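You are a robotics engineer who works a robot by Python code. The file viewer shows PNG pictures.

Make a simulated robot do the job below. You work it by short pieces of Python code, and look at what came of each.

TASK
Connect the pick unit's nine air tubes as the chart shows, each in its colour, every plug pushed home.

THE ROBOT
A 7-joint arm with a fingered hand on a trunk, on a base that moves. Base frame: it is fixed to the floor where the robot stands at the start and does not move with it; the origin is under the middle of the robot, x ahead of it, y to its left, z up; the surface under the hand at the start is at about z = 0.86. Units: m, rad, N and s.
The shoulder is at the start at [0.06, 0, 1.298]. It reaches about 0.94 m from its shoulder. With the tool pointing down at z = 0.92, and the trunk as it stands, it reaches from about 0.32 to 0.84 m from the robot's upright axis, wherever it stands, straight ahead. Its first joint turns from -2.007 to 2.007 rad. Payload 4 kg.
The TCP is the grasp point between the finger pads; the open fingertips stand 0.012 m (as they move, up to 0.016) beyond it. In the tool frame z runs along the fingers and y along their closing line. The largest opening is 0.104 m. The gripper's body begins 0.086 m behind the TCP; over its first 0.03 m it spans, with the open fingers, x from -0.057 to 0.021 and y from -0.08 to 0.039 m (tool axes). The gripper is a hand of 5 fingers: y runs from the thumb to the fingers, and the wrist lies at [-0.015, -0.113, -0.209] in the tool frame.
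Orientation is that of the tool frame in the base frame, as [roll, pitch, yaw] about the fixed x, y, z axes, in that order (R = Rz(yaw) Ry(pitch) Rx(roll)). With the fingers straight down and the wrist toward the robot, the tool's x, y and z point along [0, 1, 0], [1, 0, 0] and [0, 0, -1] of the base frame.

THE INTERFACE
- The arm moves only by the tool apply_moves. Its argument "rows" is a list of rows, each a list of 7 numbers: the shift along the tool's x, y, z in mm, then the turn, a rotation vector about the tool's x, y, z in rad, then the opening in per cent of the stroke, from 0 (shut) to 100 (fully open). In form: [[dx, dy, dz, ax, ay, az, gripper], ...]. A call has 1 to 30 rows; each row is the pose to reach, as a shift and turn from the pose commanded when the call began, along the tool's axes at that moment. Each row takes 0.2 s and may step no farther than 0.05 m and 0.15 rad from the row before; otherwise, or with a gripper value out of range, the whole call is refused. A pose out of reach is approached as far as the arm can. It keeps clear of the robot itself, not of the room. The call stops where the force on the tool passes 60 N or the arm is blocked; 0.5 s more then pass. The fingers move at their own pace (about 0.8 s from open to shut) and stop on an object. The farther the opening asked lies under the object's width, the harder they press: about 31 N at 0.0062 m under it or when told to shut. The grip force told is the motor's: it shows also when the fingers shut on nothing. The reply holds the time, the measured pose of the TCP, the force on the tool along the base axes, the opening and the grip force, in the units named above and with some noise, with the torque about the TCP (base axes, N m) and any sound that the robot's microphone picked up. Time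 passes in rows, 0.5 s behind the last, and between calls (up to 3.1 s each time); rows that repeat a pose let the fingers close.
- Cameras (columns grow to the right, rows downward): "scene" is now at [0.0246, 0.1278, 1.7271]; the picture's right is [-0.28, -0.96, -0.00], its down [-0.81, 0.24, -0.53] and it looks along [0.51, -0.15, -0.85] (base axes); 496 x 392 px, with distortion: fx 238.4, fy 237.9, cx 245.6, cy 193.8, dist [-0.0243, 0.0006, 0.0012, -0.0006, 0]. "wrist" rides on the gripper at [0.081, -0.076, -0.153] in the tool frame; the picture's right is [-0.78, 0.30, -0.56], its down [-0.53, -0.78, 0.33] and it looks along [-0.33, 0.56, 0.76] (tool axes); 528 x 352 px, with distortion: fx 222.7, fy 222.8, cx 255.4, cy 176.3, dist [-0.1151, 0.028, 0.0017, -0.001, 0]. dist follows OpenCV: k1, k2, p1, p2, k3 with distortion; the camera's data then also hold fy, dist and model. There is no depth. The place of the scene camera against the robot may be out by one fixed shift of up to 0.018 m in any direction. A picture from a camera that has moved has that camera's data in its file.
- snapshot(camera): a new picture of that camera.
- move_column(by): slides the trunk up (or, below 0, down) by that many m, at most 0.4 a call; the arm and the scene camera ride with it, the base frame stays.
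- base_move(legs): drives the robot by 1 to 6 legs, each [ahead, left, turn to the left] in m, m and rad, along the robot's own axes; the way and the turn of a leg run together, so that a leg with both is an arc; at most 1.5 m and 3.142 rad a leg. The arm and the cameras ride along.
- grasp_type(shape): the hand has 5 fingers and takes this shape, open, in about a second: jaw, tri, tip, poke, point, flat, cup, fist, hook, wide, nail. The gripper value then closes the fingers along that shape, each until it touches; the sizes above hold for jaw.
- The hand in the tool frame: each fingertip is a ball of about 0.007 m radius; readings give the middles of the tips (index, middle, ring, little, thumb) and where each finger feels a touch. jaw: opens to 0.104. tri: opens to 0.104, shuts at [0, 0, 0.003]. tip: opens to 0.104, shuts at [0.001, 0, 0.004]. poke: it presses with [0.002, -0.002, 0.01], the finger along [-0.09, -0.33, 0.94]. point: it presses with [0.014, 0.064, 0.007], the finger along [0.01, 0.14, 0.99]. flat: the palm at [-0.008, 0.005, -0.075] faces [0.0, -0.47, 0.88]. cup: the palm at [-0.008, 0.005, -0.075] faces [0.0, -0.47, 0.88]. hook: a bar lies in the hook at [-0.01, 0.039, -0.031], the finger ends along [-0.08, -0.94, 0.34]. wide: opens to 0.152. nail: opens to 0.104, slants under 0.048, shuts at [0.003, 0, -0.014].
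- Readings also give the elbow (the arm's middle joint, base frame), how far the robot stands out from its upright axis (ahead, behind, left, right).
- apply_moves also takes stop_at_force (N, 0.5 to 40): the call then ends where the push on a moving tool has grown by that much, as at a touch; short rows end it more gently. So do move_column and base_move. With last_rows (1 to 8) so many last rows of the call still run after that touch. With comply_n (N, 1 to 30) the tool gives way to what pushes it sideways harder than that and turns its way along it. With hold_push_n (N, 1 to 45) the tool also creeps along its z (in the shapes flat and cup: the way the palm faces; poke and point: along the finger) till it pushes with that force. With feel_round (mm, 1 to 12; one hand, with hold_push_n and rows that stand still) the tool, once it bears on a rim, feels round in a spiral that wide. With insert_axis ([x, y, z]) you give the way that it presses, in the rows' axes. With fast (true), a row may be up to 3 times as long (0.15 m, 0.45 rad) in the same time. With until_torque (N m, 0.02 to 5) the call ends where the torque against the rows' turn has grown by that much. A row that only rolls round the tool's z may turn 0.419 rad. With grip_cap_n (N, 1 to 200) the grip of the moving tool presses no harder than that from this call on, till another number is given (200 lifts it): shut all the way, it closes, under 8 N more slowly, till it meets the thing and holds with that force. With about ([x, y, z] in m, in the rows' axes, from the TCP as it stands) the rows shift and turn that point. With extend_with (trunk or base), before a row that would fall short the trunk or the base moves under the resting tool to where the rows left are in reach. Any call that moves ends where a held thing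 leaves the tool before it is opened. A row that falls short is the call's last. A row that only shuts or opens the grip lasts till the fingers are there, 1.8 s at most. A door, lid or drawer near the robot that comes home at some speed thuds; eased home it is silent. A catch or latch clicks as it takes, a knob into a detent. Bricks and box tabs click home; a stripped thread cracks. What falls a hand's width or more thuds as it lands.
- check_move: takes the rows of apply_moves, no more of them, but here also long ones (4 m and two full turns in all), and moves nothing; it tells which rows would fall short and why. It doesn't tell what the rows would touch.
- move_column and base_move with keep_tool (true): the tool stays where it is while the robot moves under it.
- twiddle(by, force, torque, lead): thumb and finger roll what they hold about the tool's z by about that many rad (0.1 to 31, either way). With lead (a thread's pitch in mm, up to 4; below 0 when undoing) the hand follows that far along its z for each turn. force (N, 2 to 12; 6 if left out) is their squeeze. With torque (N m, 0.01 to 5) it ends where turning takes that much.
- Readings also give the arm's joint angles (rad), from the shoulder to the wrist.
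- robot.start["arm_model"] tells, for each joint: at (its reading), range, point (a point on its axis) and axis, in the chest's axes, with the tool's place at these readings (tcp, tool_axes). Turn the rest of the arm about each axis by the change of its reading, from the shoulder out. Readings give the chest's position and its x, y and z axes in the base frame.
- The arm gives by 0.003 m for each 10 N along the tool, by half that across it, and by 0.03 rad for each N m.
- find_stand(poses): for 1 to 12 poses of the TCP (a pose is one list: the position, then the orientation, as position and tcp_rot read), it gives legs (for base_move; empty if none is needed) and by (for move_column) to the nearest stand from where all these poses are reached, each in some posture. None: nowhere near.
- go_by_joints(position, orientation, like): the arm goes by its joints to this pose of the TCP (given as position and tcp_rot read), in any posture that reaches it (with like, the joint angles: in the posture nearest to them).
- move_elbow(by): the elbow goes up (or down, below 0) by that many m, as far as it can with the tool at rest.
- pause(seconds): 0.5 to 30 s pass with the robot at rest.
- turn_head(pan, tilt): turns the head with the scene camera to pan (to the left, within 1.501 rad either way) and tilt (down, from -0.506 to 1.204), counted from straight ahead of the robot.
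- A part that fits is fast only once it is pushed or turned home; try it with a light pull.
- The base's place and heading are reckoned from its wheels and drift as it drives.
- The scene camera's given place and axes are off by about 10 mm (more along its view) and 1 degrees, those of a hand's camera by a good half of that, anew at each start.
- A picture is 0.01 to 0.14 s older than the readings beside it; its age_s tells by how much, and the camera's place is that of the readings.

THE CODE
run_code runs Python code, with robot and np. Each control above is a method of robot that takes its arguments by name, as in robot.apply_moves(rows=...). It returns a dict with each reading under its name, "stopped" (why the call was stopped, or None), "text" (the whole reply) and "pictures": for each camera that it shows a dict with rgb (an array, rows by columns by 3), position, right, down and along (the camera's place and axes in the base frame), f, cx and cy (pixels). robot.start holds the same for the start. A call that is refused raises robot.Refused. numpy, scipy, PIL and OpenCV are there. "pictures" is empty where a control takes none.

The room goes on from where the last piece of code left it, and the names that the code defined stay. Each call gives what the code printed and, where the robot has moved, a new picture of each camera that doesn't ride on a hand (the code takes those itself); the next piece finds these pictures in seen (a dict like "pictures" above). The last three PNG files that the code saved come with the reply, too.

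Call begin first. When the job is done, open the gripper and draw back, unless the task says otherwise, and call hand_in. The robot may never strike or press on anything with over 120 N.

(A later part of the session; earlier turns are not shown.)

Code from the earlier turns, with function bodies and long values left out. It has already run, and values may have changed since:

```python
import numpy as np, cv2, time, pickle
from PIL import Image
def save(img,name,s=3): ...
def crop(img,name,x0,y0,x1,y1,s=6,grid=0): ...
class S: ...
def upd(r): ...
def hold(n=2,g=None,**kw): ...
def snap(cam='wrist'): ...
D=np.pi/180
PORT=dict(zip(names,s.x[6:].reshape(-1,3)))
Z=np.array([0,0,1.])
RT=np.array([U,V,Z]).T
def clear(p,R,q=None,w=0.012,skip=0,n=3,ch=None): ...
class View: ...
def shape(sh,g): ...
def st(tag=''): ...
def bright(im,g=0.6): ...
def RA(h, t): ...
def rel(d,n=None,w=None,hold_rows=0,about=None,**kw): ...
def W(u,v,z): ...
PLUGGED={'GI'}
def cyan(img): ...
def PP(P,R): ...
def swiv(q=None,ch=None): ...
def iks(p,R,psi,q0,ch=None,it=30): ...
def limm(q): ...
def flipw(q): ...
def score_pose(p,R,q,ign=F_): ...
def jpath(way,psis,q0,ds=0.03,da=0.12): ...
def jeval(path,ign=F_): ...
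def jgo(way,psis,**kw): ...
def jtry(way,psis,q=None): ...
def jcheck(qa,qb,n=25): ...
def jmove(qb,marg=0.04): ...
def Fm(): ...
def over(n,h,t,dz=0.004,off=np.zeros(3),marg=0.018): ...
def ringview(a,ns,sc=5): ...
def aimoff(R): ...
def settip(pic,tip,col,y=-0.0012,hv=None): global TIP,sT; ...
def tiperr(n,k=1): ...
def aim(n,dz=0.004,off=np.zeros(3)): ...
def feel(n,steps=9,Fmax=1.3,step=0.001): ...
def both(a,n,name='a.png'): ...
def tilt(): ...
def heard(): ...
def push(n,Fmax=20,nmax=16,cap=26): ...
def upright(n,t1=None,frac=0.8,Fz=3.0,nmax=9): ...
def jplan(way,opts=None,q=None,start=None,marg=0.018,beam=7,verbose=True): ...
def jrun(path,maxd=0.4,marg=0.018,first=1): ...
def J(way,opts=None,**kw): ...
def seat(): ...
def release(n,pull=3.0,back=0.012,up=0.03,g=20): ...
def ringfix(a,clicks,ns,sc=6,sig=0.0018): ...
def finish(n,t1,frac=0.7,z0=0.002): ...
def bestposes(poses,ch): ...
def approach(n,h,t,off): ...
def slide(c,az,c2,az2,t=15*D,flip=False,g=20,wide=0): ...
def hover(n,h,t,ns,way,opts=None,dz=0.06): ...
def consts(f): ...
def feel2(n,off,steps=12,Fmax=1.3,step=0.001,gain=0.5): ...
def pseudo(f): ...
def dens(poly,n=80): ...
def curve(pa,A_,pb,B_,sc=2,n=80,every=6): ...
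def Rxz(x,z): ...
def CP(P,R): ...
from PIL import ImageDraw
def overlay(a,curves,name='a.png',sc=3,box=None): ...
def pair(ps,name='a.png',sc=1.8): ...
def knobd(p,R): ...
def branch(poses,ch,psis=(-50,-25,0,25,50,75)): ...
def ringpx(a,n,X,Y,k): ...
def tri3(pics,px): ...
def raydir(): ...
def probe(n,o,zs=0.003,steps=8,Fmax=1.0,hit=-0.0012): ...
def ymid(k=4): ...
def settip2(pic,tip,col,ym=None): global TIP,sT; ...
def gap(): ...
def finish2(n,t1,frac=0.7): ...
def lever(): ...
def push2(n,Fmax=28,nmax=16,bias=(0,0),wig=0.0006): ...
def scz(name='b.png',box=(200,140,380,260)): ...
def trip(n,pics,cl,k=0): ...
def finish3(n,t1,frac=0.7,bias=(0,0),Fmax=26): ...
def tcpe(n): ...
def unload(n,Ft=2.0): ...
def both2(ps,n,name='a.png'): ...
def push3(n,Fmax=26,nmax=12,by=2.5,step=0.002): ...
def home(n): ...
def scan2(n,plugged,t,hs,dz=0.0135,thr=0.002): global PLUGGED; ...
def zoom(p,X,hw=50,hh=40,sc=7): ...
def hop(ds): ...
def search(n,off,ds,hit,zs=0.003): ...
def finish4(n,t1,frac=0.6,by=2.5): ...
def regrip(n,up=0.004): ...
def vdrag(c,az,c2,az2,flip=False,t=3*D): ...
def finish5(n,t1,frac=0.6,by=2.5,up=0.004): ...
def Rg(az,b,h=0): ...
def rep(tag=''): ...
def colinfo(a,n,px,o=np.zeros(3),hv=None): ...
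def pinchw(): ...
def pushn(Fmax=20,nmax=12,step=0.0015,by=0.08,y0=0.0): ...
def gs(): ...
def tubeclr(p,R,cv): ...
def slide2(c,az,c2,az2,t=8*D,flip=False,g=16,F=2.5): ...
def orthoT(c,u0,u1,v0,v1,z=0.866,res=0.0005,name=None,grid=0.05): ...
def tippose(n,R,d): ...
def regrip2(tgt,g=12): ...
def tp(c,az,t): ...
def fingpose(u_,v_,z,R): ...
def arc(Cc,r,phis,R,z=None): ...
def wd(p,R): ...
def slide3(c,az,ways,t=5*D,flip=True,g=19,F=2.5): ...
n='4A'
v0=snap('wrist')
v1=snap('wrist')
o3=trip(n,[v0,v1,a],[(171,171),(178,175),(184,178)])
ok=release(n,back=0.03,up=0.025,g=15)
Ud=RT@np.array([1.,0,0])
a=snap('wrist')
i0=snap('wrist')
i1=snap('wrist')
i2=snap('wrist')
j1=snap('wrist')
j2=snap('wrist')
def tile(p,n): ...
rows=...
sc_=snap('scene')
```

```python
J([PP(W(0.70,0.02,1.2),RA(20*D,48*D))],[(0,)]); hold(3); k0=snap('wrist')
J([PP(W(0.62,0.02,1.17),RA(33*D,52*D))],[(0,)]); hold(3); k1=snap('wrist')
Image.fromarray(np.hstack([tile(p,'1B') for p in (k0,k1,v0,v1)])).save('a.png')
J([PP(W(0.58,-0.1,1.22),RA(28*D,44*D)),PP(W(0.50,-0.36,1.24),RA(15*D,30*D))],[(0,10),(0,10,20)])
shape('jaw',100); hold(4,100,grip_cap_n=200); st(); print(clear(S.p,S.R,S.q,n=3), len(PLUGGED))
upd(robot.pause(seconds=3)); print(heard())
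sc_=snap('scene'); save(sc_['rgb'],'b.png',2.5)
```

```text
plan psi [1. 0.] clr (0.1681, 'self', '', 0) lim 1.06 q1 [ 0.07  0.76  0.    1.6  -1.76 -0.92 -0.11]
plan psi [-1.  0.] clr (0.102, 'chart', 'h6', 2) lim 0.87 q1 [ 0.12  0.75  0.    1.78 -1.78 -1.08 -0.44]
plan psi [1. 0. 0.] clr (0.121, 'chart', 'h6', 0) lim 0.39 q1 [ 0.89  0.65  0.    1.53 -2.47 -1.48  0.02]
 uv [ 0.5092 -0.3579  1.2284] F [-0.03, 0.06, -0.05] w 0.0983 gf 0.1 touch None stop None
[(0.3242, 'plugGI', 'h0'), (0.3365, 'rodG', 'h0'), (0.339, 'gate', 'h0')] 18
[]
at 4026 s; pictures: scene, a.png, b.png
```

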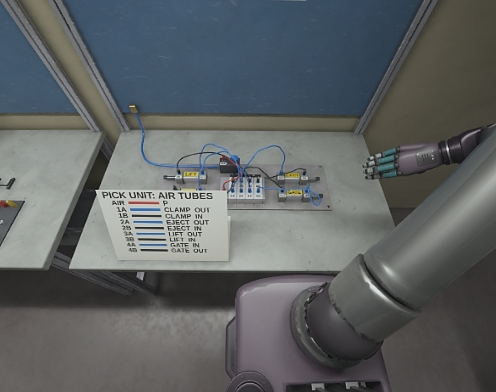

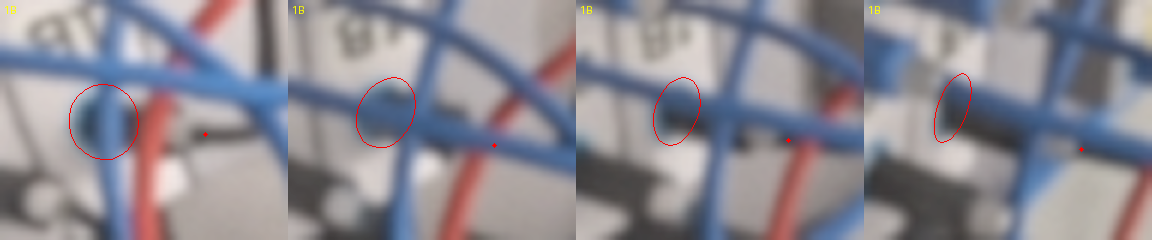

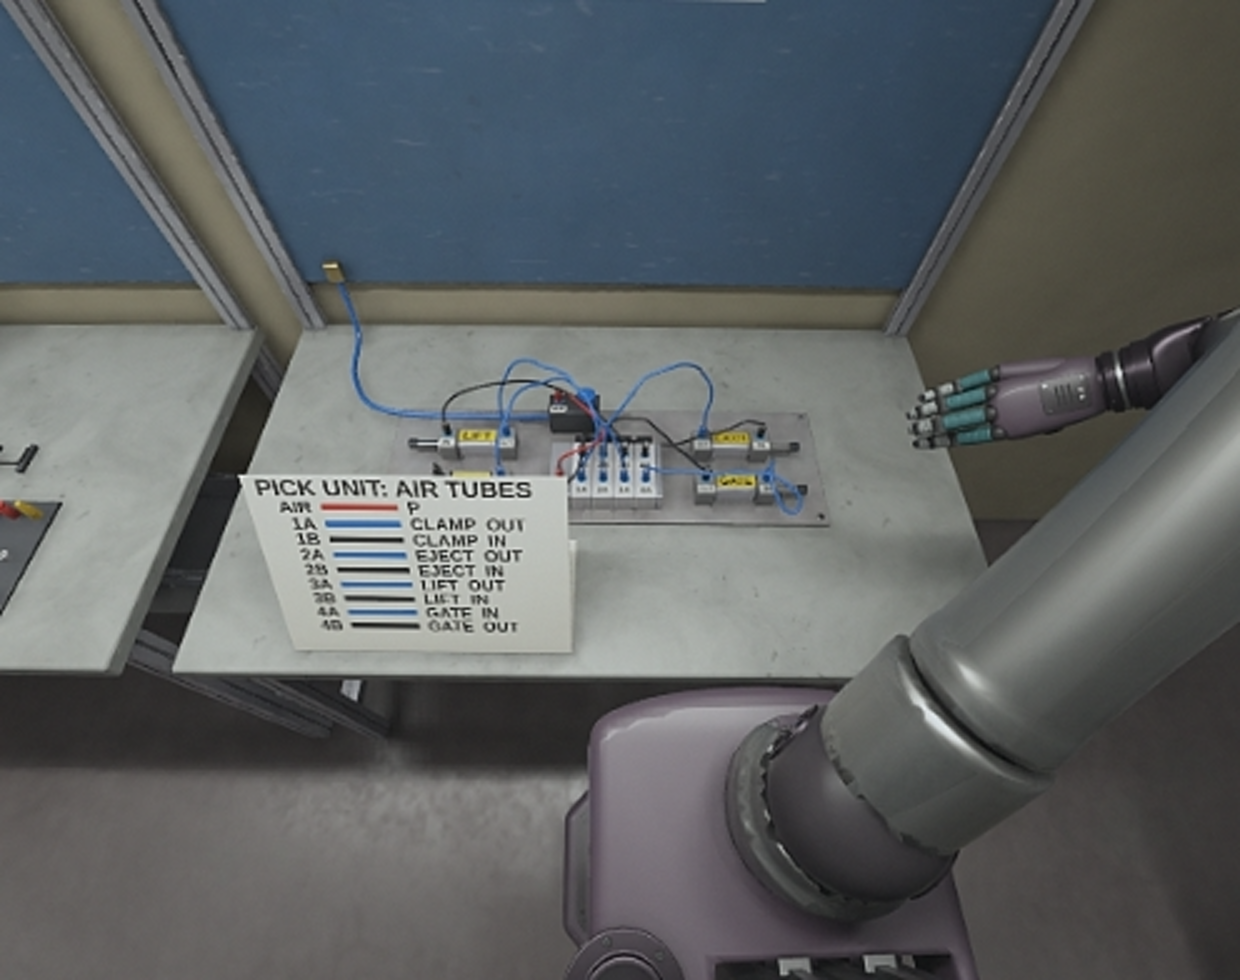

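Request:
hand_in()

```text
Handed in.
```

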